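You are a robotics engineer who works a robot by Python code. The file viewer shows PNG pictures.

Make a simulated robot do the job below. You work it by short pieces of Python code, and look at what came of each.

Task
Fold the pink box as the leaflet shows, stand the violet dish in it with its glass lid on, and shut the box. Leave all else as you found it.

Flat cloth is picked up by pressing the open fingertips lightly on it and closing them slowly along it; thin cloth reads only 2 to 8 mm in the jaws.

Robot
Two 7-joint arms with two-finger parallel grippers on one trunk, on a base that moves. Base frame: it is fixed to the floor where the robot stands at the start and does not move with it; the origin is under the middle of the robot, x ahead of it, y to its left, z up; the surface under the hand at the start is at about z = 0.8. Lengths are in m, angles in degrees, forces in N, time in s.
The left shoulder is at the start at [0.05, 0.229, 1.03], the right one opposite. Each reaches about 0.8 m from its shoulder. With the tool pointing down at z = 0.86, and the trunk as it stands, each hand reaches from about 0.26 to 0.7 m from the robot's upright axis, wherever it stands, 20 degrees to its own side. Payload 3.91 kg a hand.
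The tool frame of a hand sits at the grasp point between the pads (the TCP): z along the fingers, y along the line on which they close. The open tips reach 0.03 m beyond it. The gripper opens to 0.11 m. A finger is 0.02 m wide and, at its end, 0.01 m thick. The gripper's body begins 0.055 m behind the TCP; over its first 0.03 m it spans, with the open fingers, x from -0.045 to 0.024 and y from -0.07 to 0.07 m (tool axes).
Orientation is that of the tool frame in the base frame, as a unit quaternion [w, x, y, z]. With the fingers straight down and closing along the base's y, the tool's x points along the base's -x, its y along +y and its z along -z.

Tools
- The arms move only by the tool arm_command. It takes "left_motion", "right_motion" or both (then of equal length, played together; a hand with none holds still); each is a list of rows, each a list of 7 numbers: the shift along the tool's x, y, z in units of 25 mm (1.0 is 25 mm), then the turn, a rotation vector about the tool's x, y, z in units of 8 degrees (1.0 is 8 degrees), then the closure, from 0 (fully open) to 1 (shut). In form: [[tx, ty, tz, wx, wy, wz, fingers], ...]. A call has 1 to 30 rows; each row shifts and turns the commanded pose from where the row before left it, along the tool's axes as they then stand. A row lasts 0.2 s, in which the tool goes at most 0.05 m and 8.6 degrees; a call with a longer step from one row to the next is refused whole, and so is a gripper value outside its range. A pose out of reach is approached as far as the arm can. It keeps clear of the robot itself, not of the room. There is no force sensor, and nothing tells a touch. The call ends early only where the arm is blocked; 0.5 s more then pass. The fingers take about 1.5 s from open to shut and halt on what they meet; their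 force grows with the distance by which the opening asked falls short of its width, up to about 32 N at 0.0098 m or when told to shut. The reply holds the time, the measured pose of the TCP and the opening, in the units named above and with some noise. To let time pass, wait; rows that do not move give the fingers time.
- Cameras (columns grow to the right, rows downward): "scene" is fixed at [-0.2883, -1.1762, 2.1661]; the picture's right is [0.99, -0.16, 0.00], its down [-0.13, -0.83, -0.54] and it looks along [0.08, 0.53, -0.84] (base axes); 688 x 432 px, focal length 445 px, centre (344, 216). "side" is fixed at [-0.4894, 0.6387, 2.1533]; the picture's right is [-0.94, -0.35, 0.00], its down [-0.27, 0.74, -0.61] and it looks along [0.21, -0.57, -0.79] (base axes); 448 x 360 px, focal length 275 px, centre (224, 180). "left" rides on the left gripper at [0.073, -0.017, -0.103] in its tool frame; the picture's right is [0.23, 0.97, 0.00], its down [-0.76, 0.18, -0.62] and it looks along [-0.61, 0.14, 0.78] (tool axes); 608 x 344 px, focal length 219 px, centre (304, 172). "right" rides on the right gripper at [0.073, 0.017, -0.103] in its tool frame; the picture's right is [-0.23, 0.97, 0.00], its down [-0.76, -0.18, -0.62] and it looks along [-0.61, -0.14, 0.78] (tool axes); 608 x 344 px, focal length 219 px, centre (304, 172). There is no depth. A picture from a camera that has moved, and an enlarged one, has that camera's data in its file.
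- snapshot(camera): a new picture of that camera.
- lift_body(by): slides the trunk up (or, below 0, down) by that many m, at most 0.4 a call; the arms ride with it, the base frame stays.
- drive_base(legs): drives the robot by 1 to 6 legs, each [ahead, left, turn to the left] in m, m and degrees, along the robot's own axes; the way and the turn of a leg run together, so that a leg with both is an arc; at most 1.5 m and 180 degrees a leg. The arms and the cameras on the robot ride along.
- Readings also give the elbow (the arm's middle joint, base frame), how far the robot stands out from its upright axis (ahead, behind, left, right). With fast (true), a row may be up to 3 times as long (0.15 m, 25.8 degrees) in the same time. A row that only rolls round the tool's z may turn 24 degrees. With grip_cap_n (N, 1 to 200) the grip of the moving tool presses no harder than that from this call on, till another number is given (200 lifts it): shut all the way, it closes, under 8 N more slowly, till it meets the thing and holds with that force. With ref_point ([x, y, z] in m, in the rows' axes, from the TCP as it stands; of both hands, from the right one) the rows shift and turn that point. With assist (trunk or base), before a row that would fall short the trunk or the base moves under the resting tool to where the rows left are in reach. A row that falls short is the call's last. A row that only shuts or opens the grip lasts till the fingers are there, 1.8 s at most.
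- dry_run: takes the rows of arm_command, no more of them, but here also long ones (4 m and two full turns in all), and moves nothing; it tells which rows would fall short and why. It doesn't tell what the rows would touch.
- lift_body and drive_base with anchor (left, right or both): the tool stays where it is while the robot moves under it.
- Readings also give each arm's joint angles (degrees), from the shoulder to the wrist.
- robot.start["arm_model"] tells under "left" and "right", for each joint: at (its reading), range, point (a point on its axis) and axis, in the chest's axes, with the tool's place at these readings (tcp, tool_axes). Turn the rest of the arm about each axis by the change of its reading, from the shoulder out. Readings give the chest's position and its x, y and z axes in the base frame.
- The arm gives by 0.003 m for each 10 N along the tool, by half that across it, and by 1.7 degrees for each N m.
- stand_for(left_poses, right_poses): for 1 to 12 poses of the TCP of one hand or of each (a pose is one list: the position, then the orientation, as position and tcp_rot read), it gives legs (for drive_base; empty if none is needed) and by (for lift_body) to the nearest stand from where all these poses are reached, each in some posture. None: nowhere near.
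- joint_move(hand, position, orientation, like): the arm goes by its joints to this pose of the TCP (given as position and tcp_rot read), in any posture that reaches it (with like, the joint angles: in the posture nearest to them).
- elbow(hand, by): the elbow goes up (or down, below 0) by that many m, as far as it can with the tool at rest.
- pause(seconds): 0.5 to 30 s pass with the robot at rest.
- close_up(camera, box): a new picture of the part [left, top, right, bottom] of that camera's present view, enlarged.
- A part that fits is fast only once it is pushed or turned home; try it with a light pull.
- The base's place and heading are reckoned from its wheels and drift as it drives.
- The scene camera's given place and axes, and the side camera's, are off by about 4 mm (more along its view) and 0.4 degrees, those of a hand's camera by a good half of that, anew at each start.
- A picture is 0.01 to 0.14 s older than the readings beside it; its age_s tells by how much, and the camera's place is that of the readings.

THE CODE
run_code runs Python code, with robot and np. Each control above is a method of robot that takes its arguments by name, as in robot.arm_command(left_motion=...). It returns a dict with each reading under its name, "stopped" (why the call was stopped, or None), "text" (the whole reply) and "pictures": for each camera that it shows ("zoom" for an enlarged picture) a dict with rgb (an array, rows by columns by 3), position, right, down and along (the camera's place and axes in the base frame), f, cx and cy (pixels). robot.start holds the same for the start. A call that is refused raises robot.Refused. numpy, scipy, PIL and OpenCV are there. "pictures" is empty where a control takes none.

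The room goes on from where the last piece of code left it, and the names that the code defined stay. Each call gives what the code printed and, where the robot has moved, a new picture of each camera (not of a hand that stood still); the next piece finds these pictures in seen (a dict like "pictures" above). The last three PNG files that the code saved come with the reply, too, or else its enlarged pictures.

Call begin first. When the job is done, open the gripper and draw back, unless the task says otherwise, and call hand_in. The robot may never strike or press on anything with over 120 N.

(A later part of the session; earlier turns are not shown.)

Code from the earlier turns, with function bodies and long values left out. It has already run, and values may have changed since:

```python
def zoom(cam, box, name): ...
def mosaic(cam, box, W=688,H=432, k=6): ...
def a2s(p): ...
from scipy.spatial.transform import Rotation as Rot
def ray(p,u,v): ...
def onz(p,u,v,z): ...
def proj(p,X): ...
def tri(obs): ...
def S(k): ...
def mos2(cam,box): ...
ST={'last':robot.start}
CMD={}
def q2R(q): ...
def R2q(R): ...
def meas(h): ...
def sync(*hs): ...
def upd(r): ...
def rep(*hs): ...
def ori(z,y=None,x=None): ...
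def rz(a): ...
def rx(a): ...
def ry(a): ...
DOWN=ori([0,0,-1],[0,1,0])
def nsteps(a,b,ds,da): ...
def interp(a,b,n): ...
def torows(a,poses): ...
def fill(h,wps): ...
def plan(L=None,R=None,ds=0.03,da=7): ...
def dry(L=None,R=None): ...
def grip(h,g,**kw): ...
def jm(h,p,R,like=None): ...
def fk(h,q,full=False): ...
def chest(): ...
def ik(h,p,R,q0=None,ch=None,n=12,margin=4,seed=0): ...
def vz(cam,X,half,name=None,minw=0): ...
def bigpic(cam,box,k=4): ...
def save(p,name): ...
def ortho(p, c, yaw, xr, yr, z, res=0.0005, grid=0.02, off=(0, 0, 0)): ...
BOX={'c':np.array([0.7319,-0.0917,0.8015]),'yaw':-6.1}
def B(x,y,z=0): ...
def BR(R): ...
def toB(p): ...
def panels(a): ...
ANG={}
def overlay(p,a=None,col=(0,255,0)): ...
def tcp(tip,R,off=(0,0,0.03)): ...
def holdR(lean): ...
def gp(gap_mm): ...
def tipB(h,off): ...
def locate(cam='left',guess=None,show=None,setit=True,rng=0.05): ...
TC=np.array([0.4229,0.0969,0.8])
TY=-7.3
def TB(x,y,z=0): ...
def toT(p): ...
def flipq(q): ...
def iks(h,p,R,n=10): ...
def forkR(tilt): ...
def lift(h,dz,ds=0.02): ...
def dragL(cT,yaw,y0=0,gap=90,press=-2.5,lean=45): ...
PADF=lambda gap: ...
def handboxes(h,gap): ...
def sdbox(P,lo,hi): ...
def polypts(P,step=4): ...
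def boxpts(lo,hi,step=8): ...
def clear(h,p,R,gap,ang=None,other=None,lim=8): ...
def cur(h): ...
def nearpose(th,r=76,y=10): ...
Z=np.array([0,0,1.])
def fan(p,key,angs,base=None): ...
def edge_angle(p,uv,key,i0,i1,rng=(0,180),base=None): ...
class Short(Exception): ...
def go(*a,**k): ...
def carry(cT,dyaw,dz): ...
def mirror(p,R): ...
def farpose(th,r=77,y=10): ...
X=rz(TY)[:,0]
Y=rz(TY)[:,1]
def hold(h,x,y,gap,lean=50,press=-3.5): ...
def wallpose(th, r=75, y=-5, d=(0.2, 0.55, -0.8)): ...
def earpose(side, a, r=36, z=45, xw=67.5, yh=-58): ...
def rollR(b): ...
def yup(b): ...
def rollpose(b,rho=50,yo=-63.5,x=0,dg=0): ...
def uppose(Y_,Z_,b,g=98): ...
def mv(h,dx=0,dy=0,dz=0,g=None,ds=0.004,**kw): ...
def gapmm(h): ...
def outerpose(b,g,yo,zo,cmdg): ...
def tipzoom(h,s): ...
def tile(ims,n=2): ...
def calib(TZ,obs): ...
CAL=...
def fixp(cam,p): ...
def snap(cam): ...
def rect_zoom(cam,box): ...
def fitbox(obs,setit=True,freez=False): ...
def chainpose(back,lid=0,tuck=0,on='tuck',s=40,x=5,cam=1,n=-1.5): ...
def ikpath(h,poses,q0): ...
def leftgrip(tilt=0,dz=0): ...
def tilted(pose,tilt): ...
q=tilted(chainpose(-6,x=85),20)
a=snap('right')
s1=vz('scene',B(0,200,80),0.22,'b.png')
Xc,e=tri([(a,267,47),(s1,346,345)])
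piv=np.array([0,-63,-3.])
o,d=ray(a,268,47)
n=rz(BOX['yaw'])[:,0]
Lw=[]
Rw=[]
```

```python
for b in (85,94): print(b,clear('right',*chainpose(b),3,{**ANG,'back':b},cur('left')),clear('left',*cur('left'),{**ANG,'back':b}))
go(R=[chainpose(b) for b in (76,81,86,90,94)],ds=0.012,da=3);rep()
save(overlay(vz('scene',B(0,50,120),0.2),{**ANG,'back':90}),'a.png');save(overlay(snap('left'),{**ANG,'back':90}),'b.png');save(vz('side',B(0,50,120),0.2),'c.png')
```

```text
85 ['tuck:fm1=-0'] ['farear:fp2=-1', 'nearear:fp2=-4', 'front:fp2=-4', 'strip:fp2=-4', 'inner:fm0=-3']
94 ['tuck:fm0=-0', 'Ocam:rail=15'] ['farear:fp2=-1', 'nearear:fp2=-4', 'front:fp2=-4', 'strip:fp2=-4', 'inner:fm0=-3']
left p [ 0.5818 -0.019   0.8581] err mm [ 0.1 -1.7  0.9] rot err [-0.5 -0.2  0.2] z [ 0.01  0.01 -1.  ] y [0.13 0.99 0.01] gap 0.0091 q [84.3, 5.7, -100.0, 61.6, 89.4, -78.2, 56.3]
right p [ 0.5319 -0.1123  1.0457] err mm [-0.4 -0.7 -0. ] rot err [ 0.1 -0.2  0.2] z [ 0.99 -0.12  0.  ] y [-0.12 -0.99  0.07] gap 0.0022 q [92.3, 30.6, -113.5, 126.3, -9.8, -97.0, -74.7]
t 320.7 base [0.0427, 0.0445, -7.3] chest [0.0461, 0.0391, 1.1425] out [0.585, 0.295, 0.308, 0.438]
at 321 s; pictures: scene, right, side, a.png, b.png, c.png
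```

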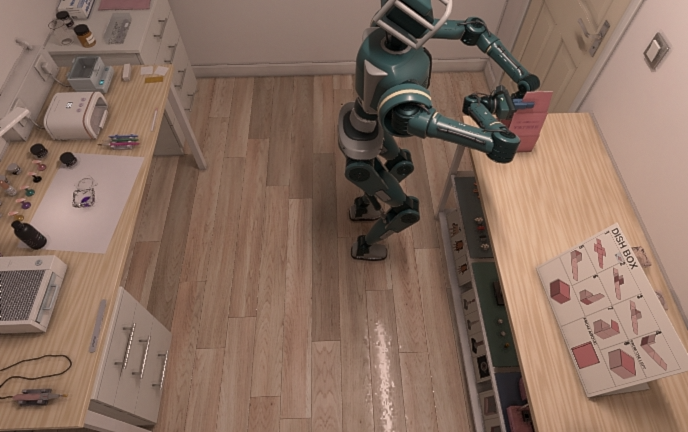

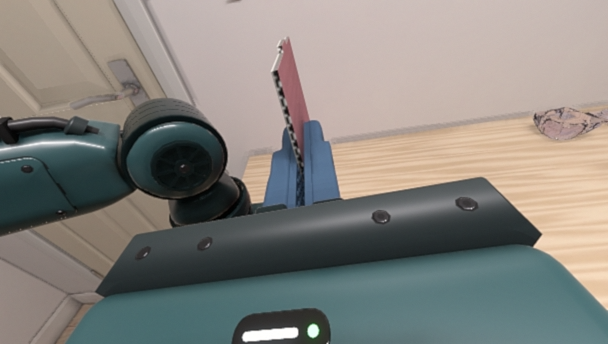

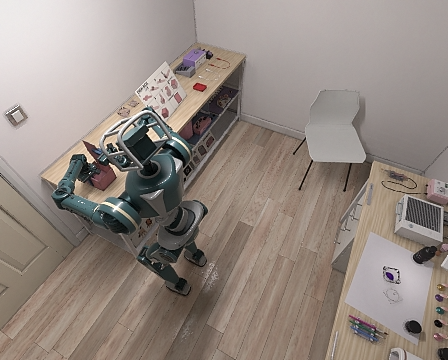

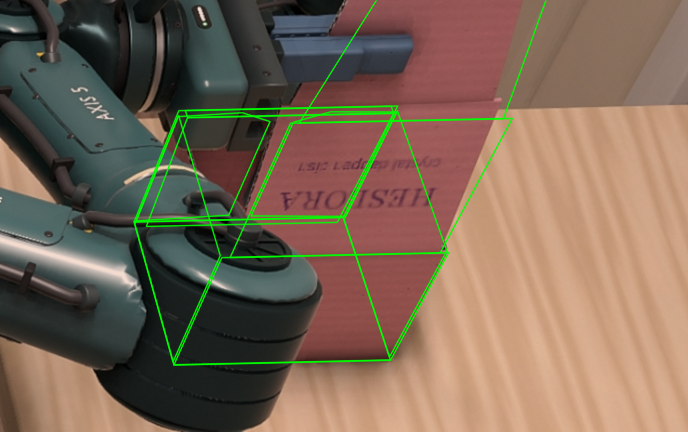

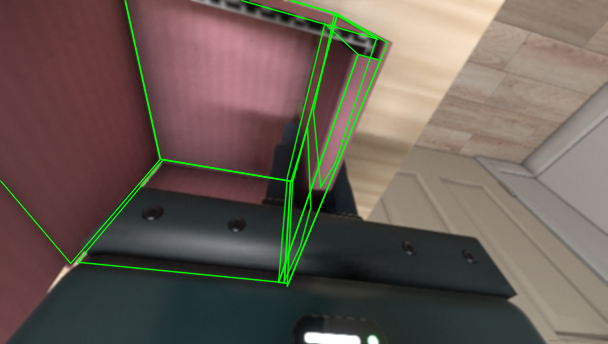

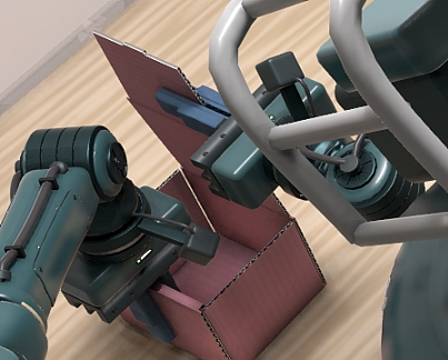

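```python
for t in (60,100,130): print(t,clear('right',*chainpose(58,0,t),3,{**ANG,'back':58,'tuck':t},cur('left')),clear('left',*cur('left'),{**ANG,'back':58,'tuck':t})[5:])
dry(R=[chainpose(58)]+[chainpose(58,0,t) for t in (40,80,110,135)])
go(R=[chainpose(b) for b in (85,75,65,58)],ds=0.012,da=4)
go(R=[chainpose(58,0,t) for t in range(10,91,10)],ds=0.01,da=5);rep('right')
A7={**ANG,'back':58,'tuck':90}
save(overlay(vz('scene',B(0,100,120),0.2),A7),'a.png');save(overlay(snap('right'),A7),'b.png');save(overlay(vz('side',B(0,100,120),0.2),A7),'c.png')
```

```text
60 ['tuck:fm0=-0'] []
100 ['tuck:fm0=-0'] []
130 ['tuck:fm1=-0'] []
every row is in reach
right p [ 0.5211 -0.201   0.9963] err mm [ 0.3  0.7 -1.3] rot err [ 0.1 -0.2 -0.1] z [ 0.99 -0.13  0.  ] y [-0.07 -0.53  0.85] gap 0.002 q [88.1, 46.9, -122.4, 127.3, -24.9, -86.8, -122.5]
t 328.5 base [0.0428, 0.0445, -7.3] chest [0.0461, 0.0391, 1.1507] out [0.586, 0.295, 0.306, 0.513]
at 329 s; pictures: scene, right, side, a.png, b.png, c.png
```

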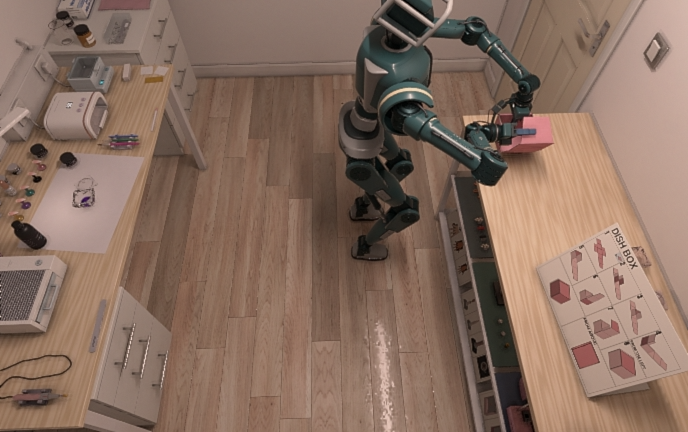

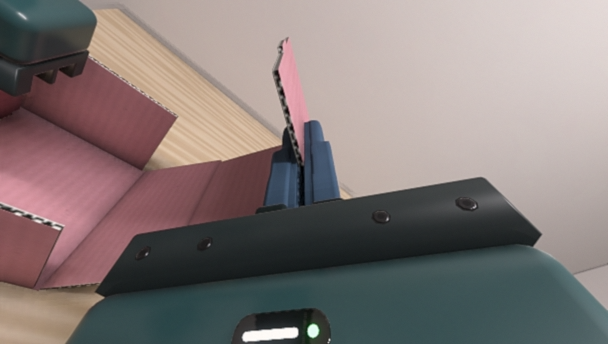

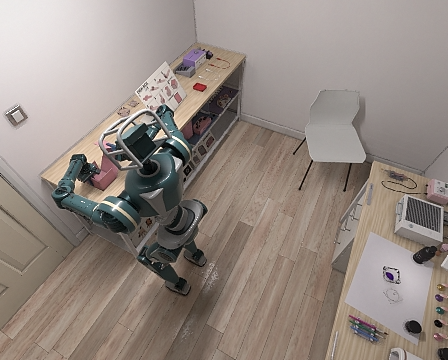

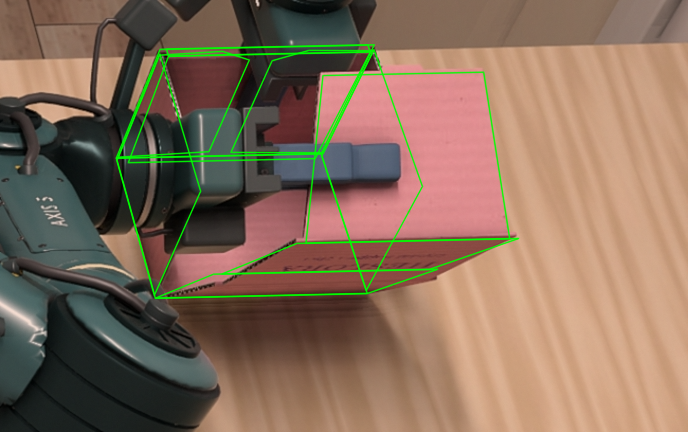

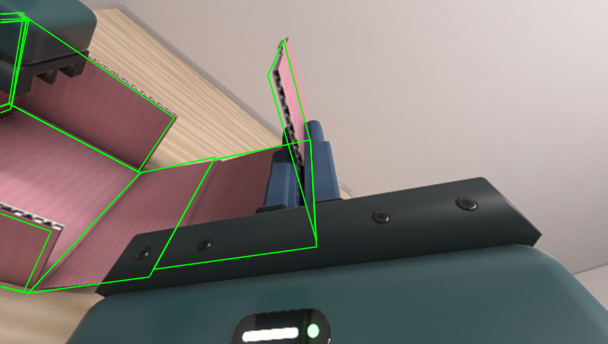

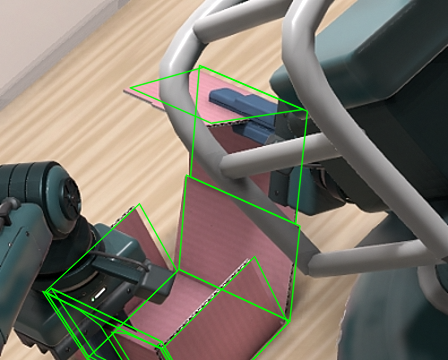

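```python
go(R=[chainpose(58,0,t) for t in (100,110,120,130)],ds=0.01,da=5);rep('right')
save(overlay(snap('right'),{**ANG,'back':58,'tuck':130}),'a.png')
go(R=[chainpose(57,0,115),chainpose(55,0,100),chainpose(52,0,87)],ds=0.01,da=5)
grip('right',gp(70));
go(R=[chainpose(52,0,87,x=75)],ds=0.02)
A7={**ANG,'back':52,'tuck':87}
a=bigpic('right',[0,0,420,300],3);save(overlay(a,A7),'b.png');s1=vz('scene',B(0,100,120),0.2);save(overlay(s1,A7),'c.png')
```

```text
right p [ 0.5213 -0.1952  0.9711] err mm [-0.3 -0.1  0. ] rot err [ 0.  -0.4 -0. ] z [ 0.99 -0.13  0.01] y [0.01 0.14 0.99] gap 0.0024 q [90.3, 40.6, -130.9, 123.7, -25.1, -90.9, -154.8]
t 330.6 base [0.0427, 0.0445, -7.3] chest [0.0457, 0.0384, 1.1523] out [0.586, 0.295, 0.306, 0.491]
at 336 s; pictures: scene, right, side, a.png, b.png, c.png
```

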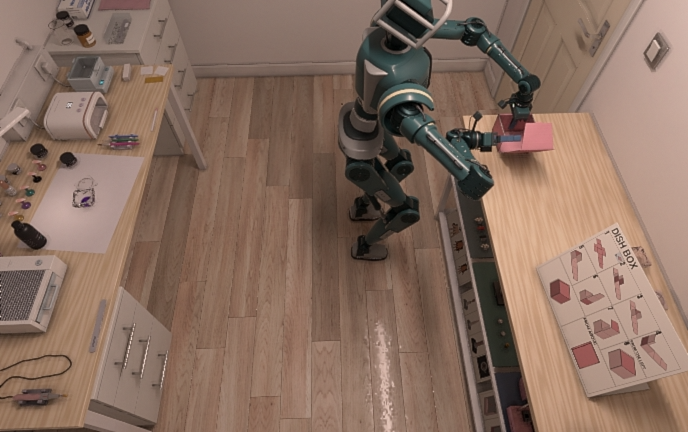

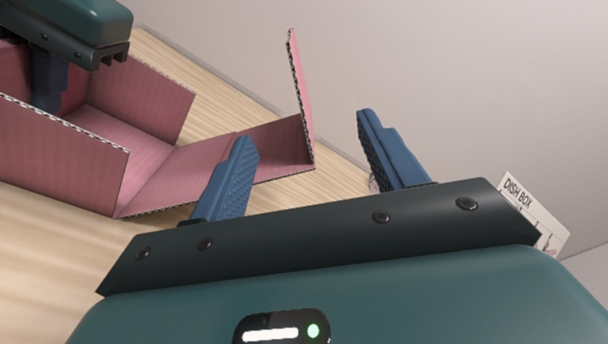

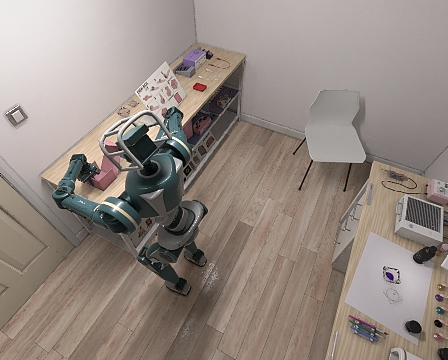

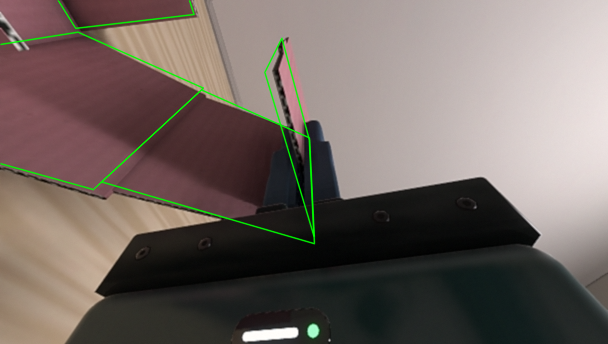

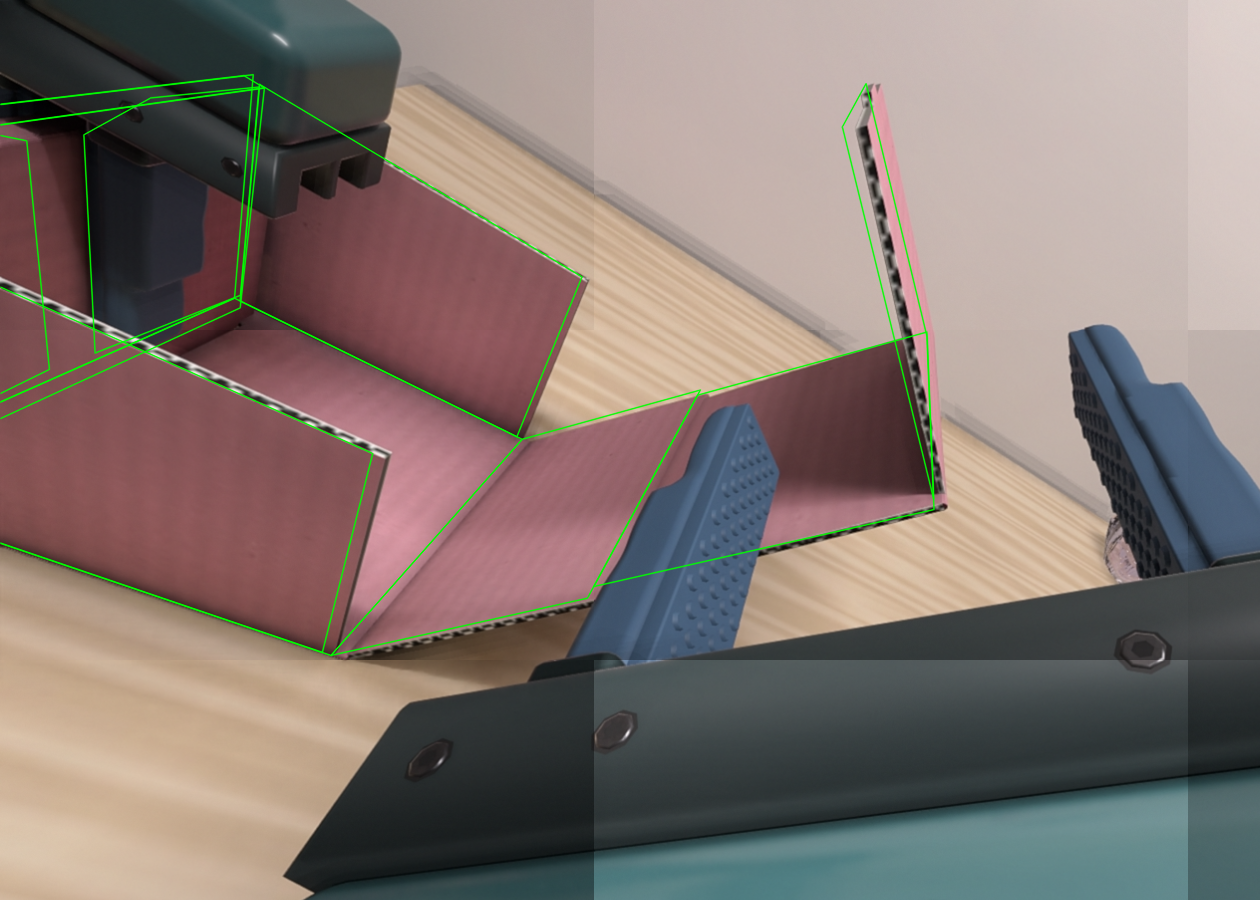

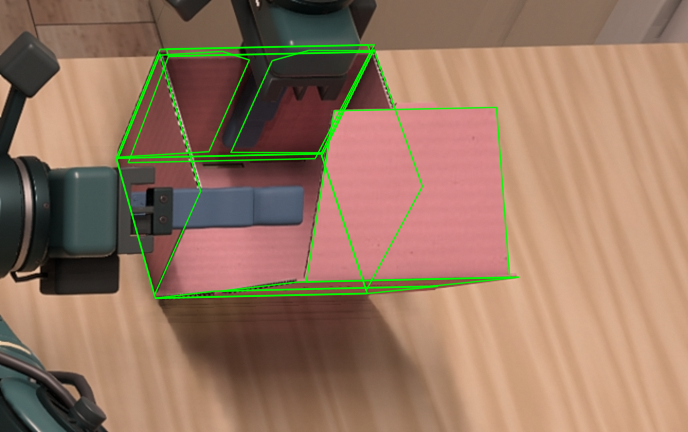

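```python
ANG.update(back=52,lid=0,tuck=86)
grip('left',gp(40));go(L=[(CMD['left'][0]+0.09*Z,),(CMD['left'][0]+0.11*Z+0.06*Y-0.04*X,)])
TZL=[tipzoom('left',-1),tipzoom('left',1)];grip('left',gp(100));TZL+=[tipzoom('left',-1),tipzoom('left',1)]
save(tile([t['z']['rgb'] for t in TZL]),'a.png')
w=[(np.array([0.42,-0.30,1.02]),ori(X,x=Z)),(np.array([0.45,-0.36,1.03]),ori(rz(-35)@X-0.5*Z,x=Z))]
dry(R=w);go(R=w);rep()
d1=vz('right',[0.79,-0.70,0.83],0.2,'b.png')
d2=vz('side',[0.79,-0.70,0.83],0.16,'c.png')
```

```text
right hand would fall short: row 1, 2 (row 1: joint 4 at its end (1 is at the shoulder); short by 0.028 m and 13.0 degrees; another posture of the arm reaches the last pose; with assist the robot looks for a place from which the rows are in reach)
!! clock: 341.7
left_position: [0.5497, 0.0475, 0.9688]
left_tcp_rot: [0.001, 0.065, 0.998, 0.009]
left_finger_gap: 0.1002
left_joint angles: [95.1, 21.7, -95.3, 85.0, 94.6, -87.9, 62.7]
left_elbow: [0.4279, 0.3198, 1.1726]
right_position: [0.4225, -0.2936, 1.0166]
right_tcp_rot: [0.065, 0.705, -0.024, 0.706]
right_finger_gap: 0.0696
right_joint angles: [78.2, 82.8, -116.4, 144.2, -41.4, -69.3, -71.9]
right_elbow: [0.0857, -0.5036, 1.1295]
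right hand out of reach, approached as far as the arm can: row 7 (row 7: joint 4 at its end (1 is at the shoulder); short by 0.008 m and 4.0 degrees)
right joints allow a turn about the tool's z of: [240.0, -100.0]
trunk travel left (down, up): [-0.37, 0.133]
robot x, y, heading: [0.0427, 0.0445, -7.3]
stands out: [0.544, 0.295, 0.388, 0.597]
chest position: [0.0468, 0.0379, 1.1477]
chest axes: [[0.9923, -0.1239, 0.0001], [0.1239, 0.9923, 0.0], [-0.0001, 0.0, 1.0]]
Traceback (most recent call last):
  File "code80", line 7, in <module>
    dry(R=w);go(R=w);rep()
             ~~^^^^^
  File "code35", line 5, in go
    if not _go(*a,**k): raise Short()
                        ^^^^^^^^^^^^^
Short
at 342 s; pictures: scene, right, left, side, a.png
```

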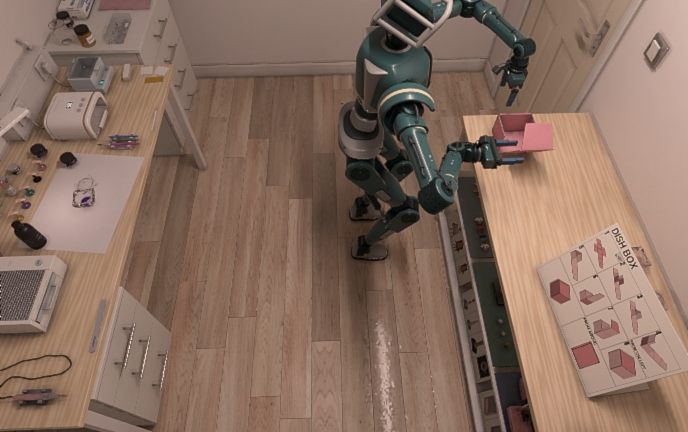

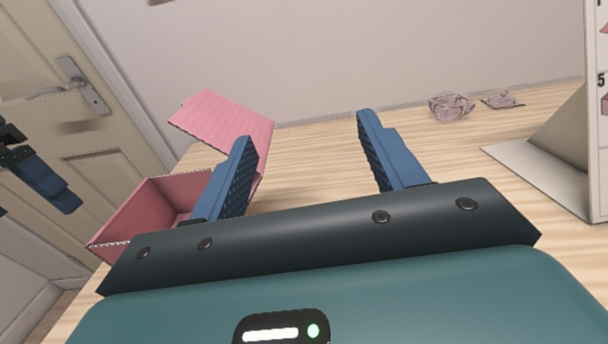

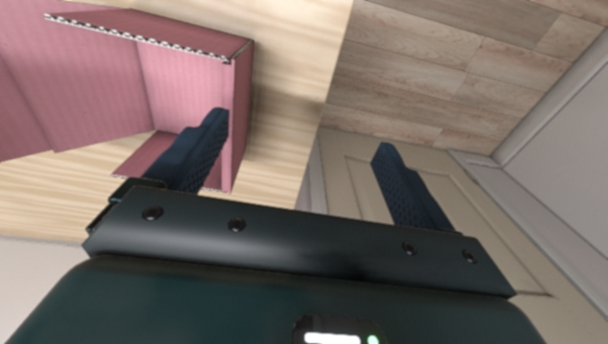

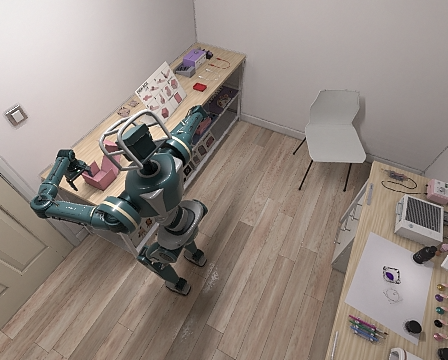

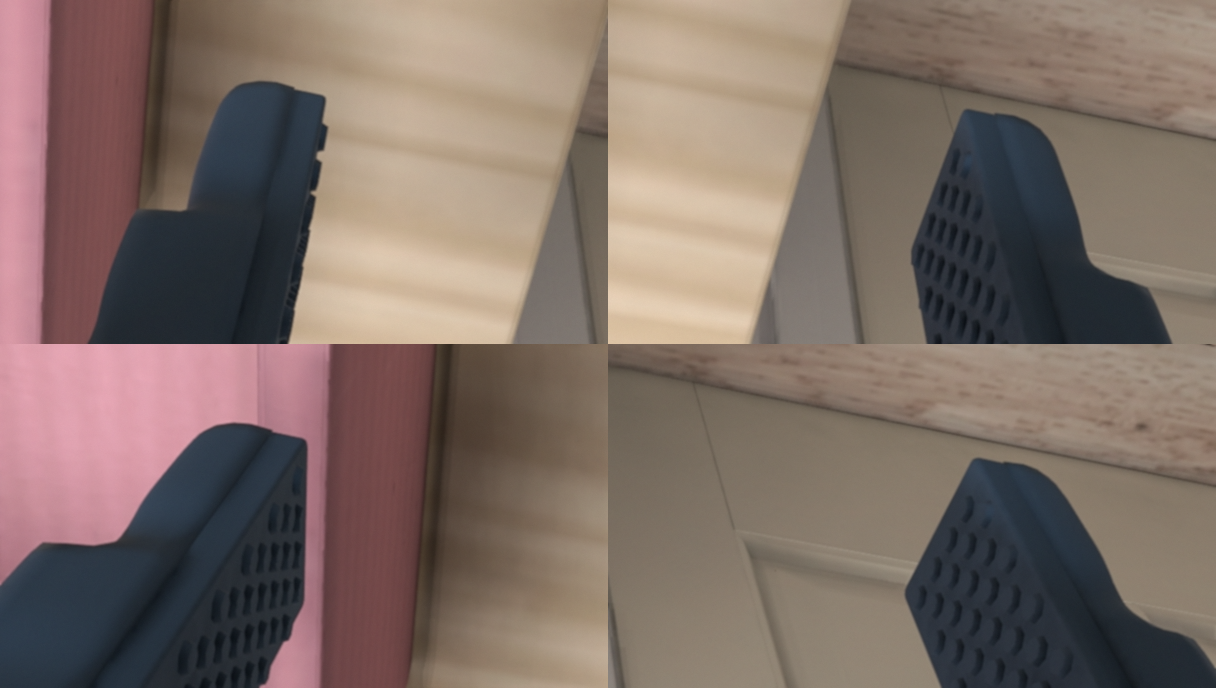

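```python
CAL['left']=calib(TZL,[((325,95),None),((356,110),(303,256)),((306,95),(304,259)),((367,115),(297,251))])
def sgo(L=None,R=None,**k):
    W={h:fill(h,w) for h,w in (('left',L),('right',R)) if w is not None}
    t=robot.dry_run(**{h+'_motion':torows(CMD[h],W[h]) for h in W})['text']
    if 'every row is in reach' not in t: print(t);raise Short()
    return go(L,R,**k)
d1=rect_zoom('right',[420,72,530,134]);save(d1,'a.png')
d2=rect_zoom('side',[108,92,152,127]);save(d2,'b.png')
d3=rect_zoom('scene',[605,235,688,310]);save(d3,'c.png')
```

```text
[-0.2394 -1.332   1.4891  9.7165  0.8875] 1.104201881779062
at 342 s; pictures: a.png, b.png, c.png
```

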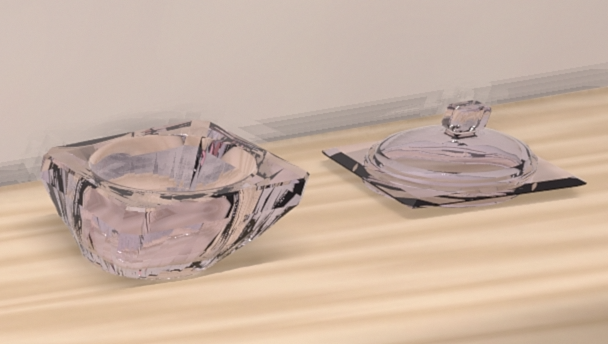

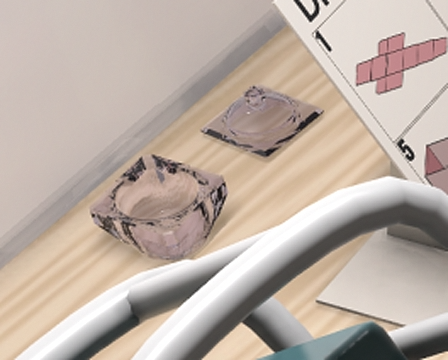

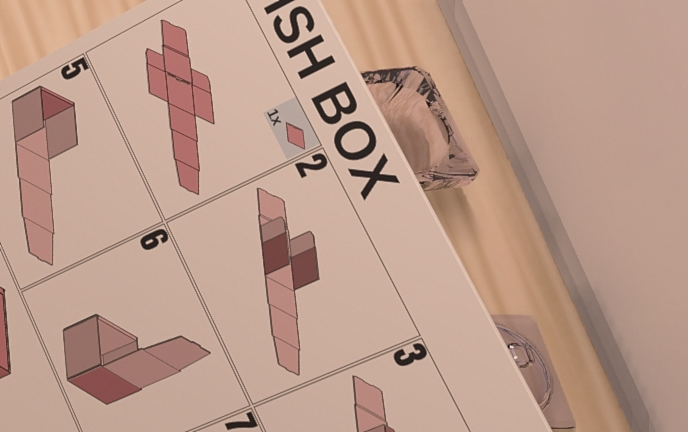

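```python
def show(n,obs):
    X_,e=tri(obs);print(n,X_,'T',toT(X_),e);return X_
dl=show('dish left',[(d1,44,156),(d2,90,212),(d3,422,68)])
df=show('dish far',[(d1,203,122),(d2,150,155),(d3,477,180)])
dr=show('dish right',[(d1,309,175),(d2,227,180)])
kn=show('knob',[(d1,467,106),(d2,254,91),(d3,521,352)])
for n,uv1,uv2 in (('lid left',(322,151),(202,131)),('lid right',(586,183),(324,112)),('lid near',(414,208),(266,157))):
    show(n,[(d1,*uv1),(d2,*uv2)]);print('   on table',toT(onz(d1,*uv1,0.802)),toT(onz(d2,*uv2,0.802)))
print(np.linalg.norm(dl-df),np.linalg.norm(df-dr))
print('leaflet top',toT([0.6087,-0.6295,1.0555]),'bottom',toT([0.4607,-0.6244,0.8]),toT([0.4466,-1.042,0.8]),'foot',toT([0.6498,-0.6301,0.8]))
print('wall',toT([0.9668,0.0291,0.8]),toT([0.8622,-0.8685,0.8]),'robot',toT([0.0427,0.0445,0]))
```

```text
dish left [ 0.8187 -0.6237  0.8411] T [ 484.2 -664.5   41.1] [0.0039, 0.0041, 0.0016]
dish far [ 0.8146 -0.695   0.8411] T [ 489.1 -735.7   41.1] [0.0036, 0.0036, 0.0032]
dish right [ 0.7335 -0.6763  0.8533] T [ 406.3 -727.5   53.3] [0.0031, 0.0031]
knob [ 0.7887 -0.7943  0.8352] T [ 476.1 -837.5   35.2] [0.0032, 0.0034, 0.0031]
lid left [ 0.8181 -0.758   0.8161] T [ 500.6 -797.7   16.1] [0.003, 0.003]
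   on table [ 528.9 -821.8    2. ] [ 517.  -807.4    2. ]
lid right [ 0.7364 -0.8022  0.8222] T [ 425.2 -851.9   22.2] [0.0025, 0.0025]
   on table [ 459.1 -887.7    2. ] [ 448.4 -869.7    2. ]
lid near [ 0.7543 -0.7472  0.8164] T [ 436.  -795.2   16.4] [0.0036, 0.0036]
   on table [ 460.2 -819.6    2. ] [ 453.  -805.1    2. ]
0.07136631635709563 0.08409355655988636
leaflet top [ 276.6 -696.9  255.5] bottom [ 129.1 -710.7    0. ] [  168.2 -1126.7     0. ] foot [ 317.4 -692.3    0. ]
wall [548.1   1.9   0. ] [ 558.4 -901.8    0. ] robot [-370.5 -100.3 -800. ]
at 342 s; pictures: none, as the robot has not moved
```

```python
LEAF=polypts(np.array([[129,-708,0],[277,-695,257],[316,-1112,257],[168,-1127,0.]]),12)
LEAF=np.vstack([LEAF,polypts(np.array([[220,-700,160],[318,-692,0],[357,-1108,0],[259,-1116,160.]]),12)])
LEAFW=np.array([TB(*x) for x in LEAF])
def segd(P,a,b):
    t=np.clip((P-a)@(b-a)/((b-a)@(b-a)),0,1);return np.linalg.norm(P-a-np.outer(t,b-a),axis=1).min()
def armclear(h,q,ch=None):
    c,C=ch or chest();p,R,P=fk(h,q,True);P=P@C.T+c;p=C@p+c;R=C@R
    hand=min(sdbox((LEAFW-p)@R*1000,*b).min() for b in handboxes(h,60).values())
    pts=np.vstack([p+boxpts(*b,20)@R.T/1000 for b in handboxes(h,60).values()])
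    wall=553-((pts-TC)@rz(TY))[:,0].max()*1000
    return round(1000*min(segd(LEAFW,P[1],P[3])-0.055,segd(LEAFW,P[3],P[5])-0.045)),round(hand),round(wall)
def stance(x,y,hd,z): c=TB(x,y);c[2]=z;return c,rz(TY+hd)
def Tori(lean,az,yaw):
    "hand down, camera at azimuth yaw (table frame), wrist leaning toward azimuth az"
    R=ori((0,0,-1),x=rz(yaw)@[1,0,0]);ax=rz(az)@[0,1,0]
    return rz(TY)@Rot.from_rotvec(ax*np.radians(lean)).as_matrix()@R
for st in ((-262,-530,-70,1.18),(-262,-600,-70,1.18),(-262,-660,-70,1.2)):
  ch=stance(*st);print('stance',st)
  for nm,tip,R in (('lid180',TB(478,-835,24),Tori(20,180,180)),('lid90',TB(478,-835,24),Tori(25,90,90)),('lid135',TB(478,-835,24),Tori(25,135,135)),('ondish',TB(448,-697,70),Tori(20,180,180)),('dish',TB(448,-697,20),Tori(0,90,90))):
    s=ik('left',tcp(tip,R),R,[85,70,-90,60,90,-80,0],ch=ch,n=2)
    print('  ',nm,[(q.astype(int).tolist(),armclear('left',q,ch)) for q,e in s])
```

```text
stance (-262, -530, -70, 1.18)
   lid180 [([78, 56, -101, 51, 78, -62, 73], (14, 47, 59)), ([92, 51, -135, 51, 99, -51, 73], (22, 44, 61)), ([92, 14, 135, 51, -133, -39, 22], (-12, 42, 64))]
   lid90 [([63, 63, -78, 42, 111, -56, -51], (64, 108, 4)), ([91, 57, -143, 42, -19, 45, 114], (59, 104, 8)), ([91, 32, 143, 42, -106, -57, -96], (24, 109, 4))]
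   lid135 [([70, 67, -92, 63, 81, -45, 27], (35, 45, 26)), ([100, 21, 143, 63, -104, -32, -60], (13, 48, 23))]
   ondish [([78, 86, -96, 90, 68, -68, 81], (46, 39, 93)), ([106, 86, -127, 90, 70, -65, 82], (48, 40, 92)), ([116, 18, 137, 90, -121, -22, -16], (37, 41, 92))]
   dish [([72, 77, -95, 65, 96, -68, -33], (90, 90, 35)), ([105, 72, -143, 65, -67, 58, 144], (90, 90, 35)), ([105, 31, 143, 65, -140, -47, -89], (51, 91, 34))]
stance (-262, -600, -70, 1.18)
   lid180 [([72, 70, -94, 68, 71, -62, 76], (20, 43, 61)), ([102, 63, -143, 68, 91, -48, 79], (33, 42, 65)), ([100, 17, 138, 68, -127, -30, 4], (4, 43, 63))]
   lid90 [([61, 76, -85, 55, 119, -51, -53], (69, 110, 2)), ([98, 71, -143, 55, -31, 42, 115], (71, 110, 2)), ([98, 36, 143, 55, -107, -56, -109], (42, 106, 6))]
   lid135 [([71, 79, -96, 74, 81, -41, 27], (40, 48, 19)), ([106, 27, 143, 74, -95, -30, -80], (26, 50, 18))]
   ondish [([80, 98, -100, 97, 68, -64, 77], (48, 42, 91)), ([83, 98, -103, 97, 68, -64, 77], (46, 41, 93)), ([124, 28, 136, 97, -116, -16, -34], (42, 41, 94))]
   dish [([73, 88, -100, 73, 98, -64, -36], (89, 91, 34)), ([103, 87, -131, 73, -80, 63, 143], (87, 91, 34)), ([113, 39, 143, 73, -147, -41, -95], (65, 89, 36))]
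stance (-262, -660, -70, 1.2)
   lid180 [([69, 78, -97, 75, 71, -56, 78], (28, 43, 63)), ([103, 73, -143, 75, 82, -47, 81], (38, 44, 62)), ([103, 24, 142, 75, -121, -22, -11], (19, 45, 60))]
   lid90 [([59, 82, -91, 60, 129, -45, -62], (63, 106, 6)), ([98, 79, -143, 60, -32, 40, 110], (69, 106, 6)), ([98, 41, 143, 60, -105, -56, -119], (53, 103, 8))]
   lid135 [([69, 86, -102, 79, 83, -34, 25], (37, 47, 24)), ([106, 33, 143, 79, -86, -31, -96], (32, 48, 22))]
   ondish [([79, 106, -105, 99, 67, -57, 74], (47, 44, 90)), ([69, 105, -97, 99, 69, -54, 75], (48, 44, 89)), ([131, 40, 135, 99, -108, -8, -54], (48, 42, 91))]
   dish [([73, 94, -106, 75, 101, -58, -42], (83, 93, 33)), ([114, 46, 141, 75, -146, -37, -103], (75, 94, 33))]
at 342 s; pictures: none, as the robot has not moved
```

```python
def RB(x,y,z):
    bx,by,hd=ST['last']['robot x, y, heading'];return np.array([bx,by,0])+rz(hd)@[x,y,z]
def RBR(R): return rz(ST['last']['robot x, y, heading'][2])@R
sgo(L=[(RB(0.42,0.22,0.98),RBR(DOWN)),(RB(0.28,0.30,0.95),RBR(DOWN))],R=[(RB(0.37,-0.36,0.97),RBR(ry(-60)@rz(90)@DOWN)),(RB(0.28,-0.33,0.92),RBR(rz(60)@DOWN))]);rep()
def driveT(x,y,hd,**kw):
    bx,by,h0=ST['last']['robot x, y, heading'];t=TB(x,y)
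    d=rz(h0).T@np.array([t[0]-bx,t[1]-by,0]);return d,TY+hd-h0
r=upd(robot.drive_base(legs=[[0,0,-70]]));sync();rep()
```

```text
right hand would fall short: row 1, 2 (row 1: joint 4 at its end (1 is at the shoulder); short by 0.097 m and 94.0 degrees; another posture of the arm reaches the last pose; with assist the robot looks for a place from which the rows are in reach)
Traceback (most recent call last):
  File "code84", line 5, in <module>
    sgo(L=[(RB(0.42,0.22,0.98),RBR(DOWN)),(RB(0.28,0.30,0.95),RBR(DOWN))],R=[(RB(0.37,-0.36,0.97),RBR(ry(-60)@rz(90)@DOWN)),(RB(0.28,-0.33,0.92),RBR(rz(60)@DOWN))]);rep()
    ~~~^^^^^^^^^^^^^^^^^^^^^^^^^^^^^^^^^^^^^^^^^^^^^^^^^^^^^^^^^^^^^^^^^^^^^^^^^^^^^^^^^^^^^^^^^^^^^^^^^^^^^^^^^^^^^^^^^^^^^^^^^^^^^^^^^^^^^^^^^^^^^^^^^^^^^^^^^^^^^
  File "code81", line 6, in sgo
    if 'every row is in reach' not in t: print(t);raise Short()
                                                  ^^^^^^^^^^^^^
Short
at 342 s; pictures: scene, side
```

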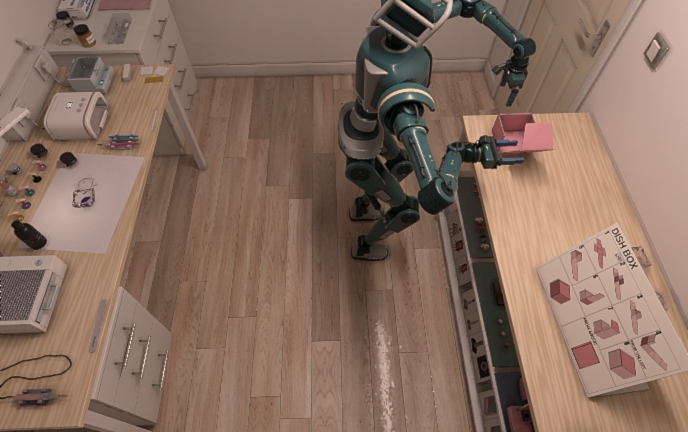

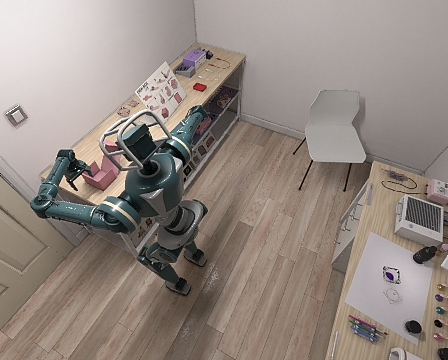

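```python
sgo(R=[(RB(0.44,-0.39,0.95),),(RB(0.44,-0.39,0.95),RBR(ry(-75)@rz(90)@DOWN)),(RB(0.38,-0.37,0.92),RBR(ry(-40)@rz(90)@DOWN)),(RB(0.28,-0.35,0.90),RBR(rz(60)@DOWN))])
sgo(L=[(RB(0.42,0.22,0.98),RBR(DOWN)),(RB(0.28,0.30,0.95),RBR(DOWN))]);rep()
```

```text
left p [0.3602 0.3041 0.9502] err mm [ 1.7 -2.4  0.2] rot err [-0.1  0.2 -0.2] z [-0. -0. -1.] y [ 0.13  0.99 -0.  ] gap 0.1002 q [91.9, 86.3, -94.5, 141.3, 88.3, -88.4, 54.7]
right p [ 0.2752 -0.3389  0.8997] err mm [-0.8 -0.7 -0.3] rot err [-0.1  0.2  0. ] z [-0. -0. -1.] y [-0.8   0.61  0.  ] gap 0.0696 q [69.3, 93.2, -84.2, 137.3, 79.8, -79.4, -14.7]
t 353.0 base [0.0427, 0.0445, -7.3] chest [0.0466, 0.0391, 1.1495] out [0.335, 0.295, 0.599, 0.602]
at 353 s; pictures: scene, right, left, side
```

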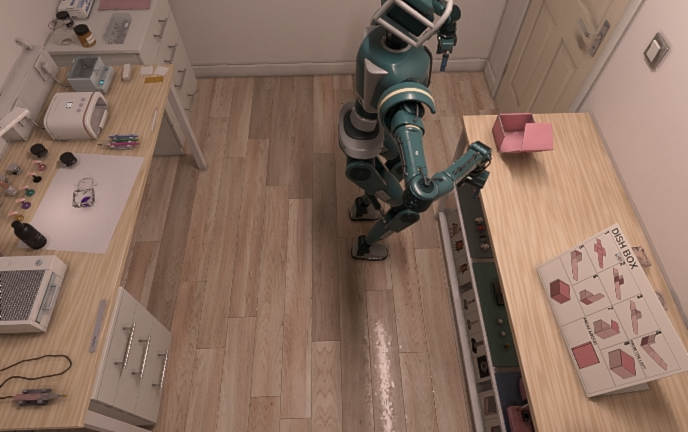

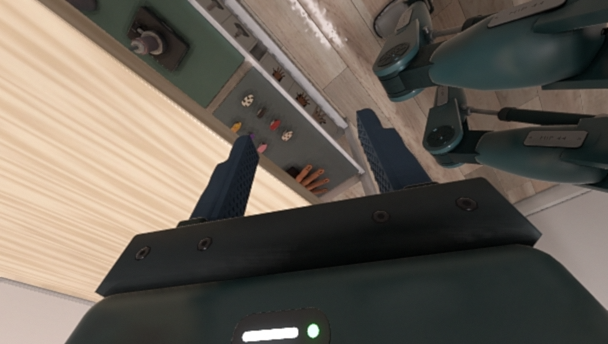

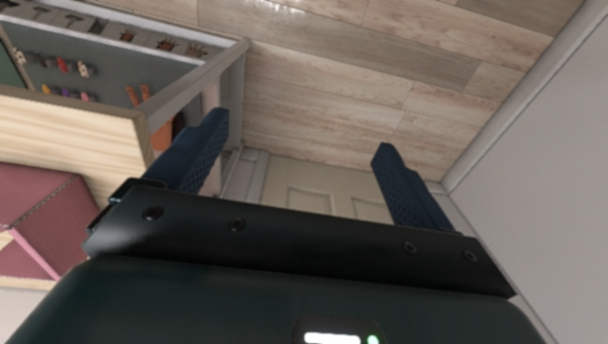

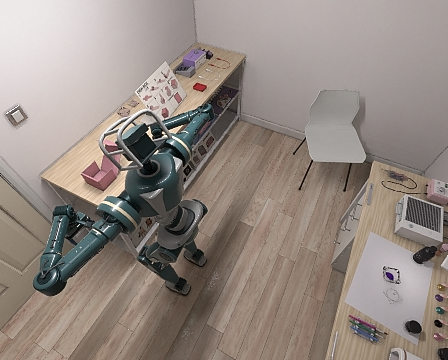

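```python
upd(robot.lift_body(by=0.05));
r=upd(robot.drive_base(legs=[[0,0,-70]]));sync()
d,a_=driveT(-370,-380,-70);r=upd(robot.drive_base(legs=[[float(d[0]),float(d[1]),0]]));sync()
d,a_=driveT(-275,-400,-70);r=upd(robot.drive_base(legs=[[float(d[0]),float(d[1]),float(a_)]]));sync();rep()
print(toT(RB(0,0,0)),toT(meas('left')[0]),toT(ST['last']['left_elbow']))
```

```text
Traceback (most recent call last):
  File "code86", line 4, in <module>
    d,a_=driveT(-370,-380,-70);r=upd(robot.drive_base(legs=[[float(d[0]),float(d[1]),0]]));sync()
         ^^^^^^
NameError: name 'driveT' is not defined
at 357 s; pictures: scene, right, left, side
```

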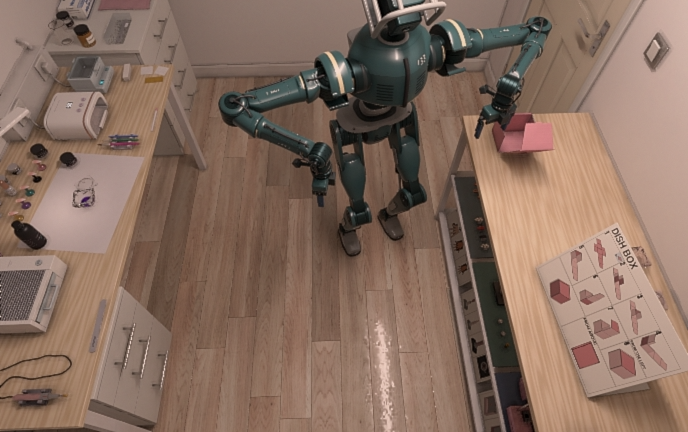

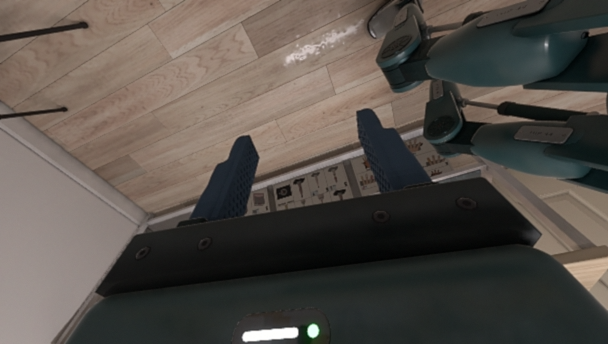

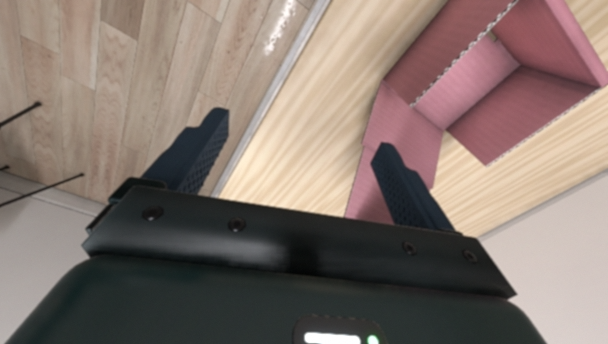

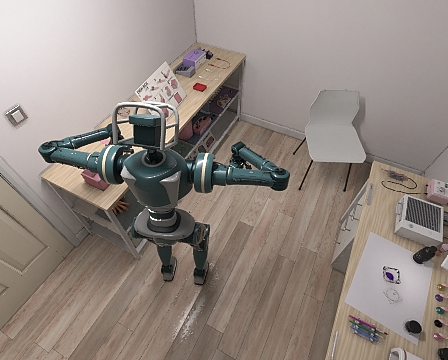

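```python
def driveT(x,y,hd=None,**kw):
    bx,by,h0=ST['last']['robot x, y, heading'];t=TB(x,y)
    d=rz(h0).T@np.array([t[0]-bx,t[1]-by,0])
    r=upd(robot.drive_base(legs=[[float(d[0]),float(d[1]),0.0 if hd is None else float(TY+hd-h0)]],**kw));sync()
    print('base T',toT(RB(0,0,0))[:2],ST['last']['robot x, y, heading'][2]-TY);return r
driveT(-370,-380);driveT(-275,-400);rep()
print(toT(meas('left')[0]),toT(ST['last']['left_elbow']))
```

```text
base T [-373.1 -378.8] -69.4
STOPPED: stopped in leg 1: the robot was blocked (the scanner: something stands in the base's way); the commanded pose is now the measured one
base T [-285.6 -402.2] -69.2
left p [ 0.4456 -0.4652  1.0001] err mm [0. 0. 0.] rot err [0. 0. 0.] z [-0.    0.01 -1.  ] y [0.97 0.23 0.  ] gap 0.1002 q [92.2, 86.2, -94.4, 141.2, 88.7, -88.7, 54.7]
right p [-0.1838 -0.6128  0.9498] err mm [0. 0. 0.] rot err [0. 0. 0.] z [-0.01  0.   -1.  ] y [0.29 0.96 0.  ] gap 0.0696 q [68.8, 93.2, -83.4, 137.3, 79.9, -79.5, -14.8]
t 364.5 base [0.0885, -0.2657, -76.5] chest [0.0886, -0.2654, 1.1981] out [0.335, 0.295, 0.599, 0.602]
[  93.9 -554.7  200.1] [ 247.2 -294.6  398.1]
at 365 s; pictures: scene, right, left, side
```

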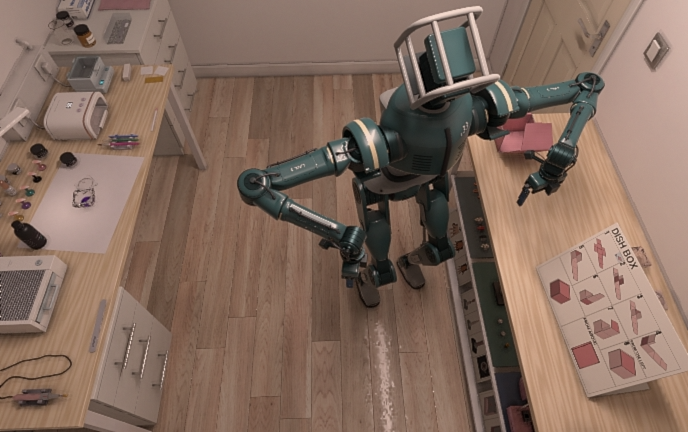

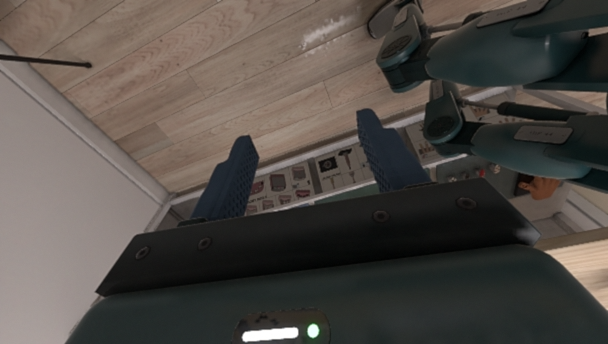

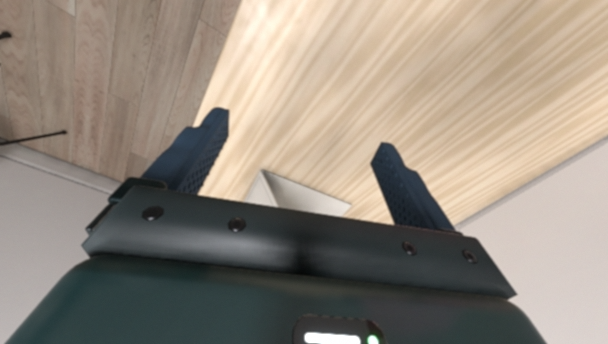

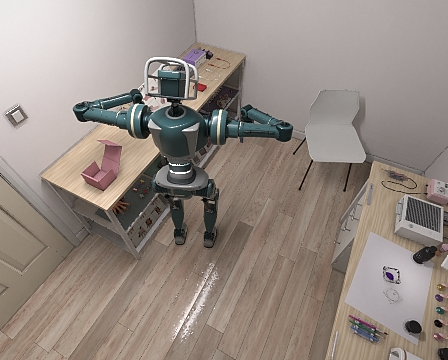

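```python
def TP(x,y,z): return TB(x,y,z)
Rv=Tori(0,0,100)
sgo(L=[(TB(260,-540,190),Rv),(TB(430,-600,170),Tori(8,150,90))],ds=0.025);rep('left');print(armclear('left',ST['last']['left_joint angles']))
v1=bigpic('left',[170,30,440,210],4);save(v1,'a.png')
```

```text
left p [ 0.7724 -0.554   0.9691] err mm [-0.8 -1.1 -0.9] rot err [ 0.1  0.1 -0. ] z [ 0.11 -0.08 -0.99] y [ 0.99 -0.12  0.12] gap 0.1002 q [79.2, 79.6, -84.8, 73.7, 85.2, -77.6, -25.9]
t 370.2 base [0.0885, -0.2657, -76.5] chest [0.0888, -0.2654, 1.1999] out [0.481, 0.295, 0.662, 0.602]
(150, 91, 61)
at 370 s; pictures: scene, left, side, a.png
```

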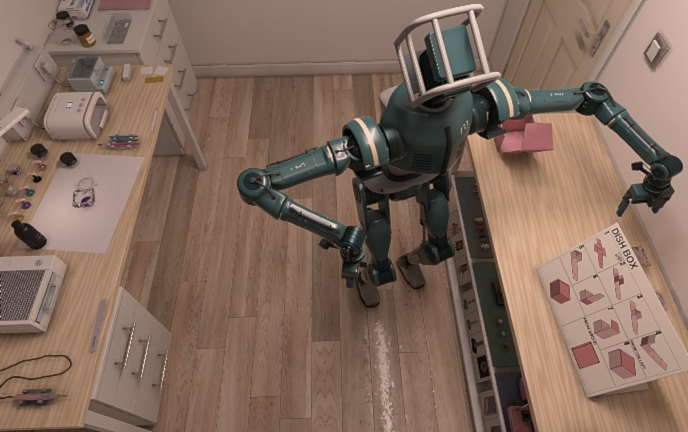

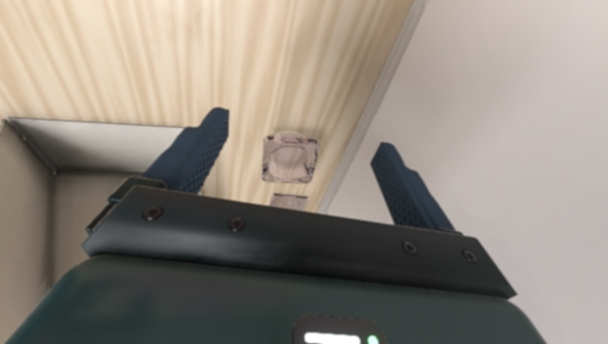

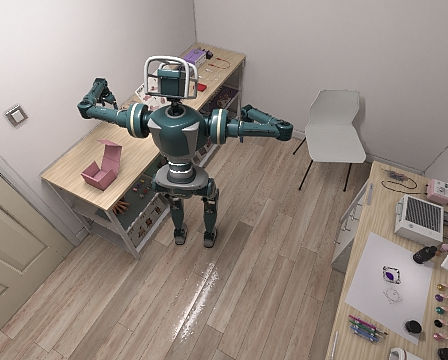

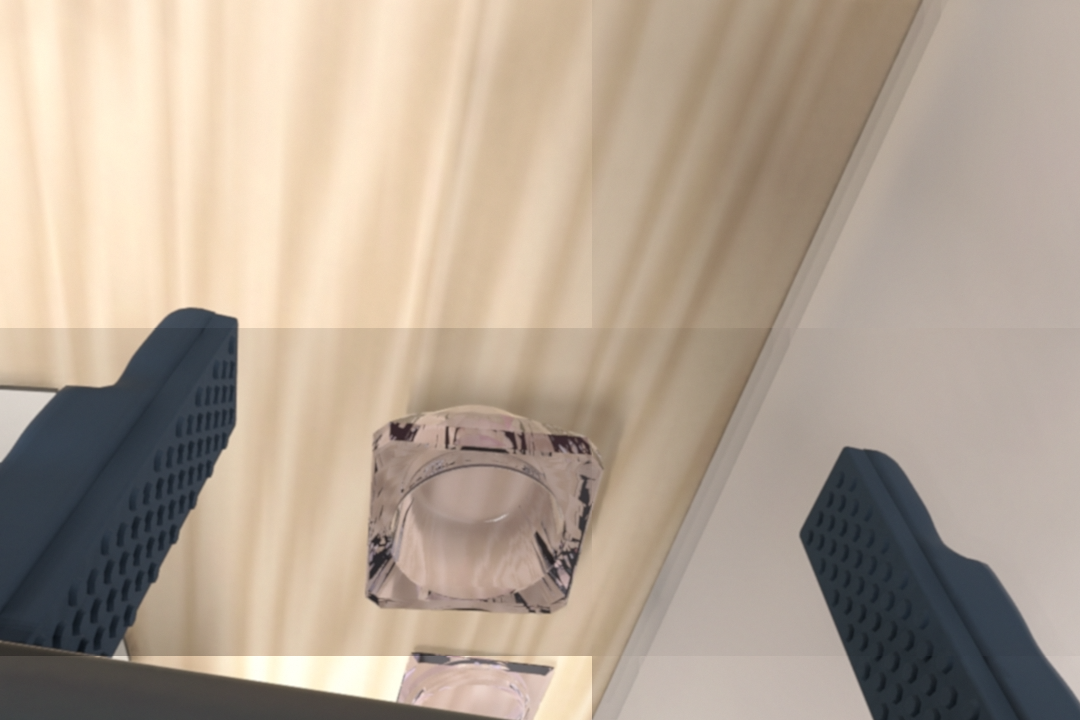

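```python
driveT(-291,-610,anchor='left');rep('left');print(armclear('left',ST['last']['left_joint angles']),toT(ST['last']['left_elbow']))
v1=rect_zoom('left',[240,115,342,215]);save(v1,'a.png')
v0=snap('left');print('wall',toT(onz(v0,410,0,0.801)),toT(onz(v0,322,200,0.801)),'foot',toT(onz(v0,8,119,0.801)))
sgo(L=[(TB(440,-690,135),Tori(8,150,90))],ds=0.02);rep('left');print(armclear('left',ST['last']['left_joint angles']))
v2=bigpic('left',[200,20,400,200],5);save(v2,'b.png')
```

```text
base T [-286.7 -606.5] -69.60000000000001
left p [ 0.7757 -0.5568  0.972 ] err mm [0. 0. 0.] rot err [0. 0. 0.] z [ 0.11 -0.08 -0.99] y [ 0.98 -0.13  0.12] gap 0.1002 q [74.8, 110.2, -88.4, 87.6, 93.5, -69.9, -43.2]
t 374.9 base [0.0615, -0.4683, -76.9] chest [0.0605, -0.4689, 1.1988] out [0.335, 0.295, 0.742, 0.602]
(154, 94, 56) [ 192.3 -390.3  423.5]
wall [ 540.3 -519.6    1. ] [ 541.9 -834.6    1. ] foot [ 119.9 -727.6    1. ]
left p [ 0.7718 -0.6427  0.9342] err mm [ 0.1  0.7 -0.8] rot err [ 0.1  0.2 -0.2] z [ 0.11 -0.08 -0.99] y [ 0.99 -0.13  0.12] gap 0.1002 q [72.2, 96.2, -88.7, 81.3, 91.0, -66.8, -34.9]
t 376.4 base [0.0614, -0.4683, -76.9] chest [0.0602, -0.4687, 1.1988] out [0.372, 0.295, 0.717, 0.602]
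(101, 81, 51)
at 376 s; pictures: scene, right, left, side, a.png, b.png
```

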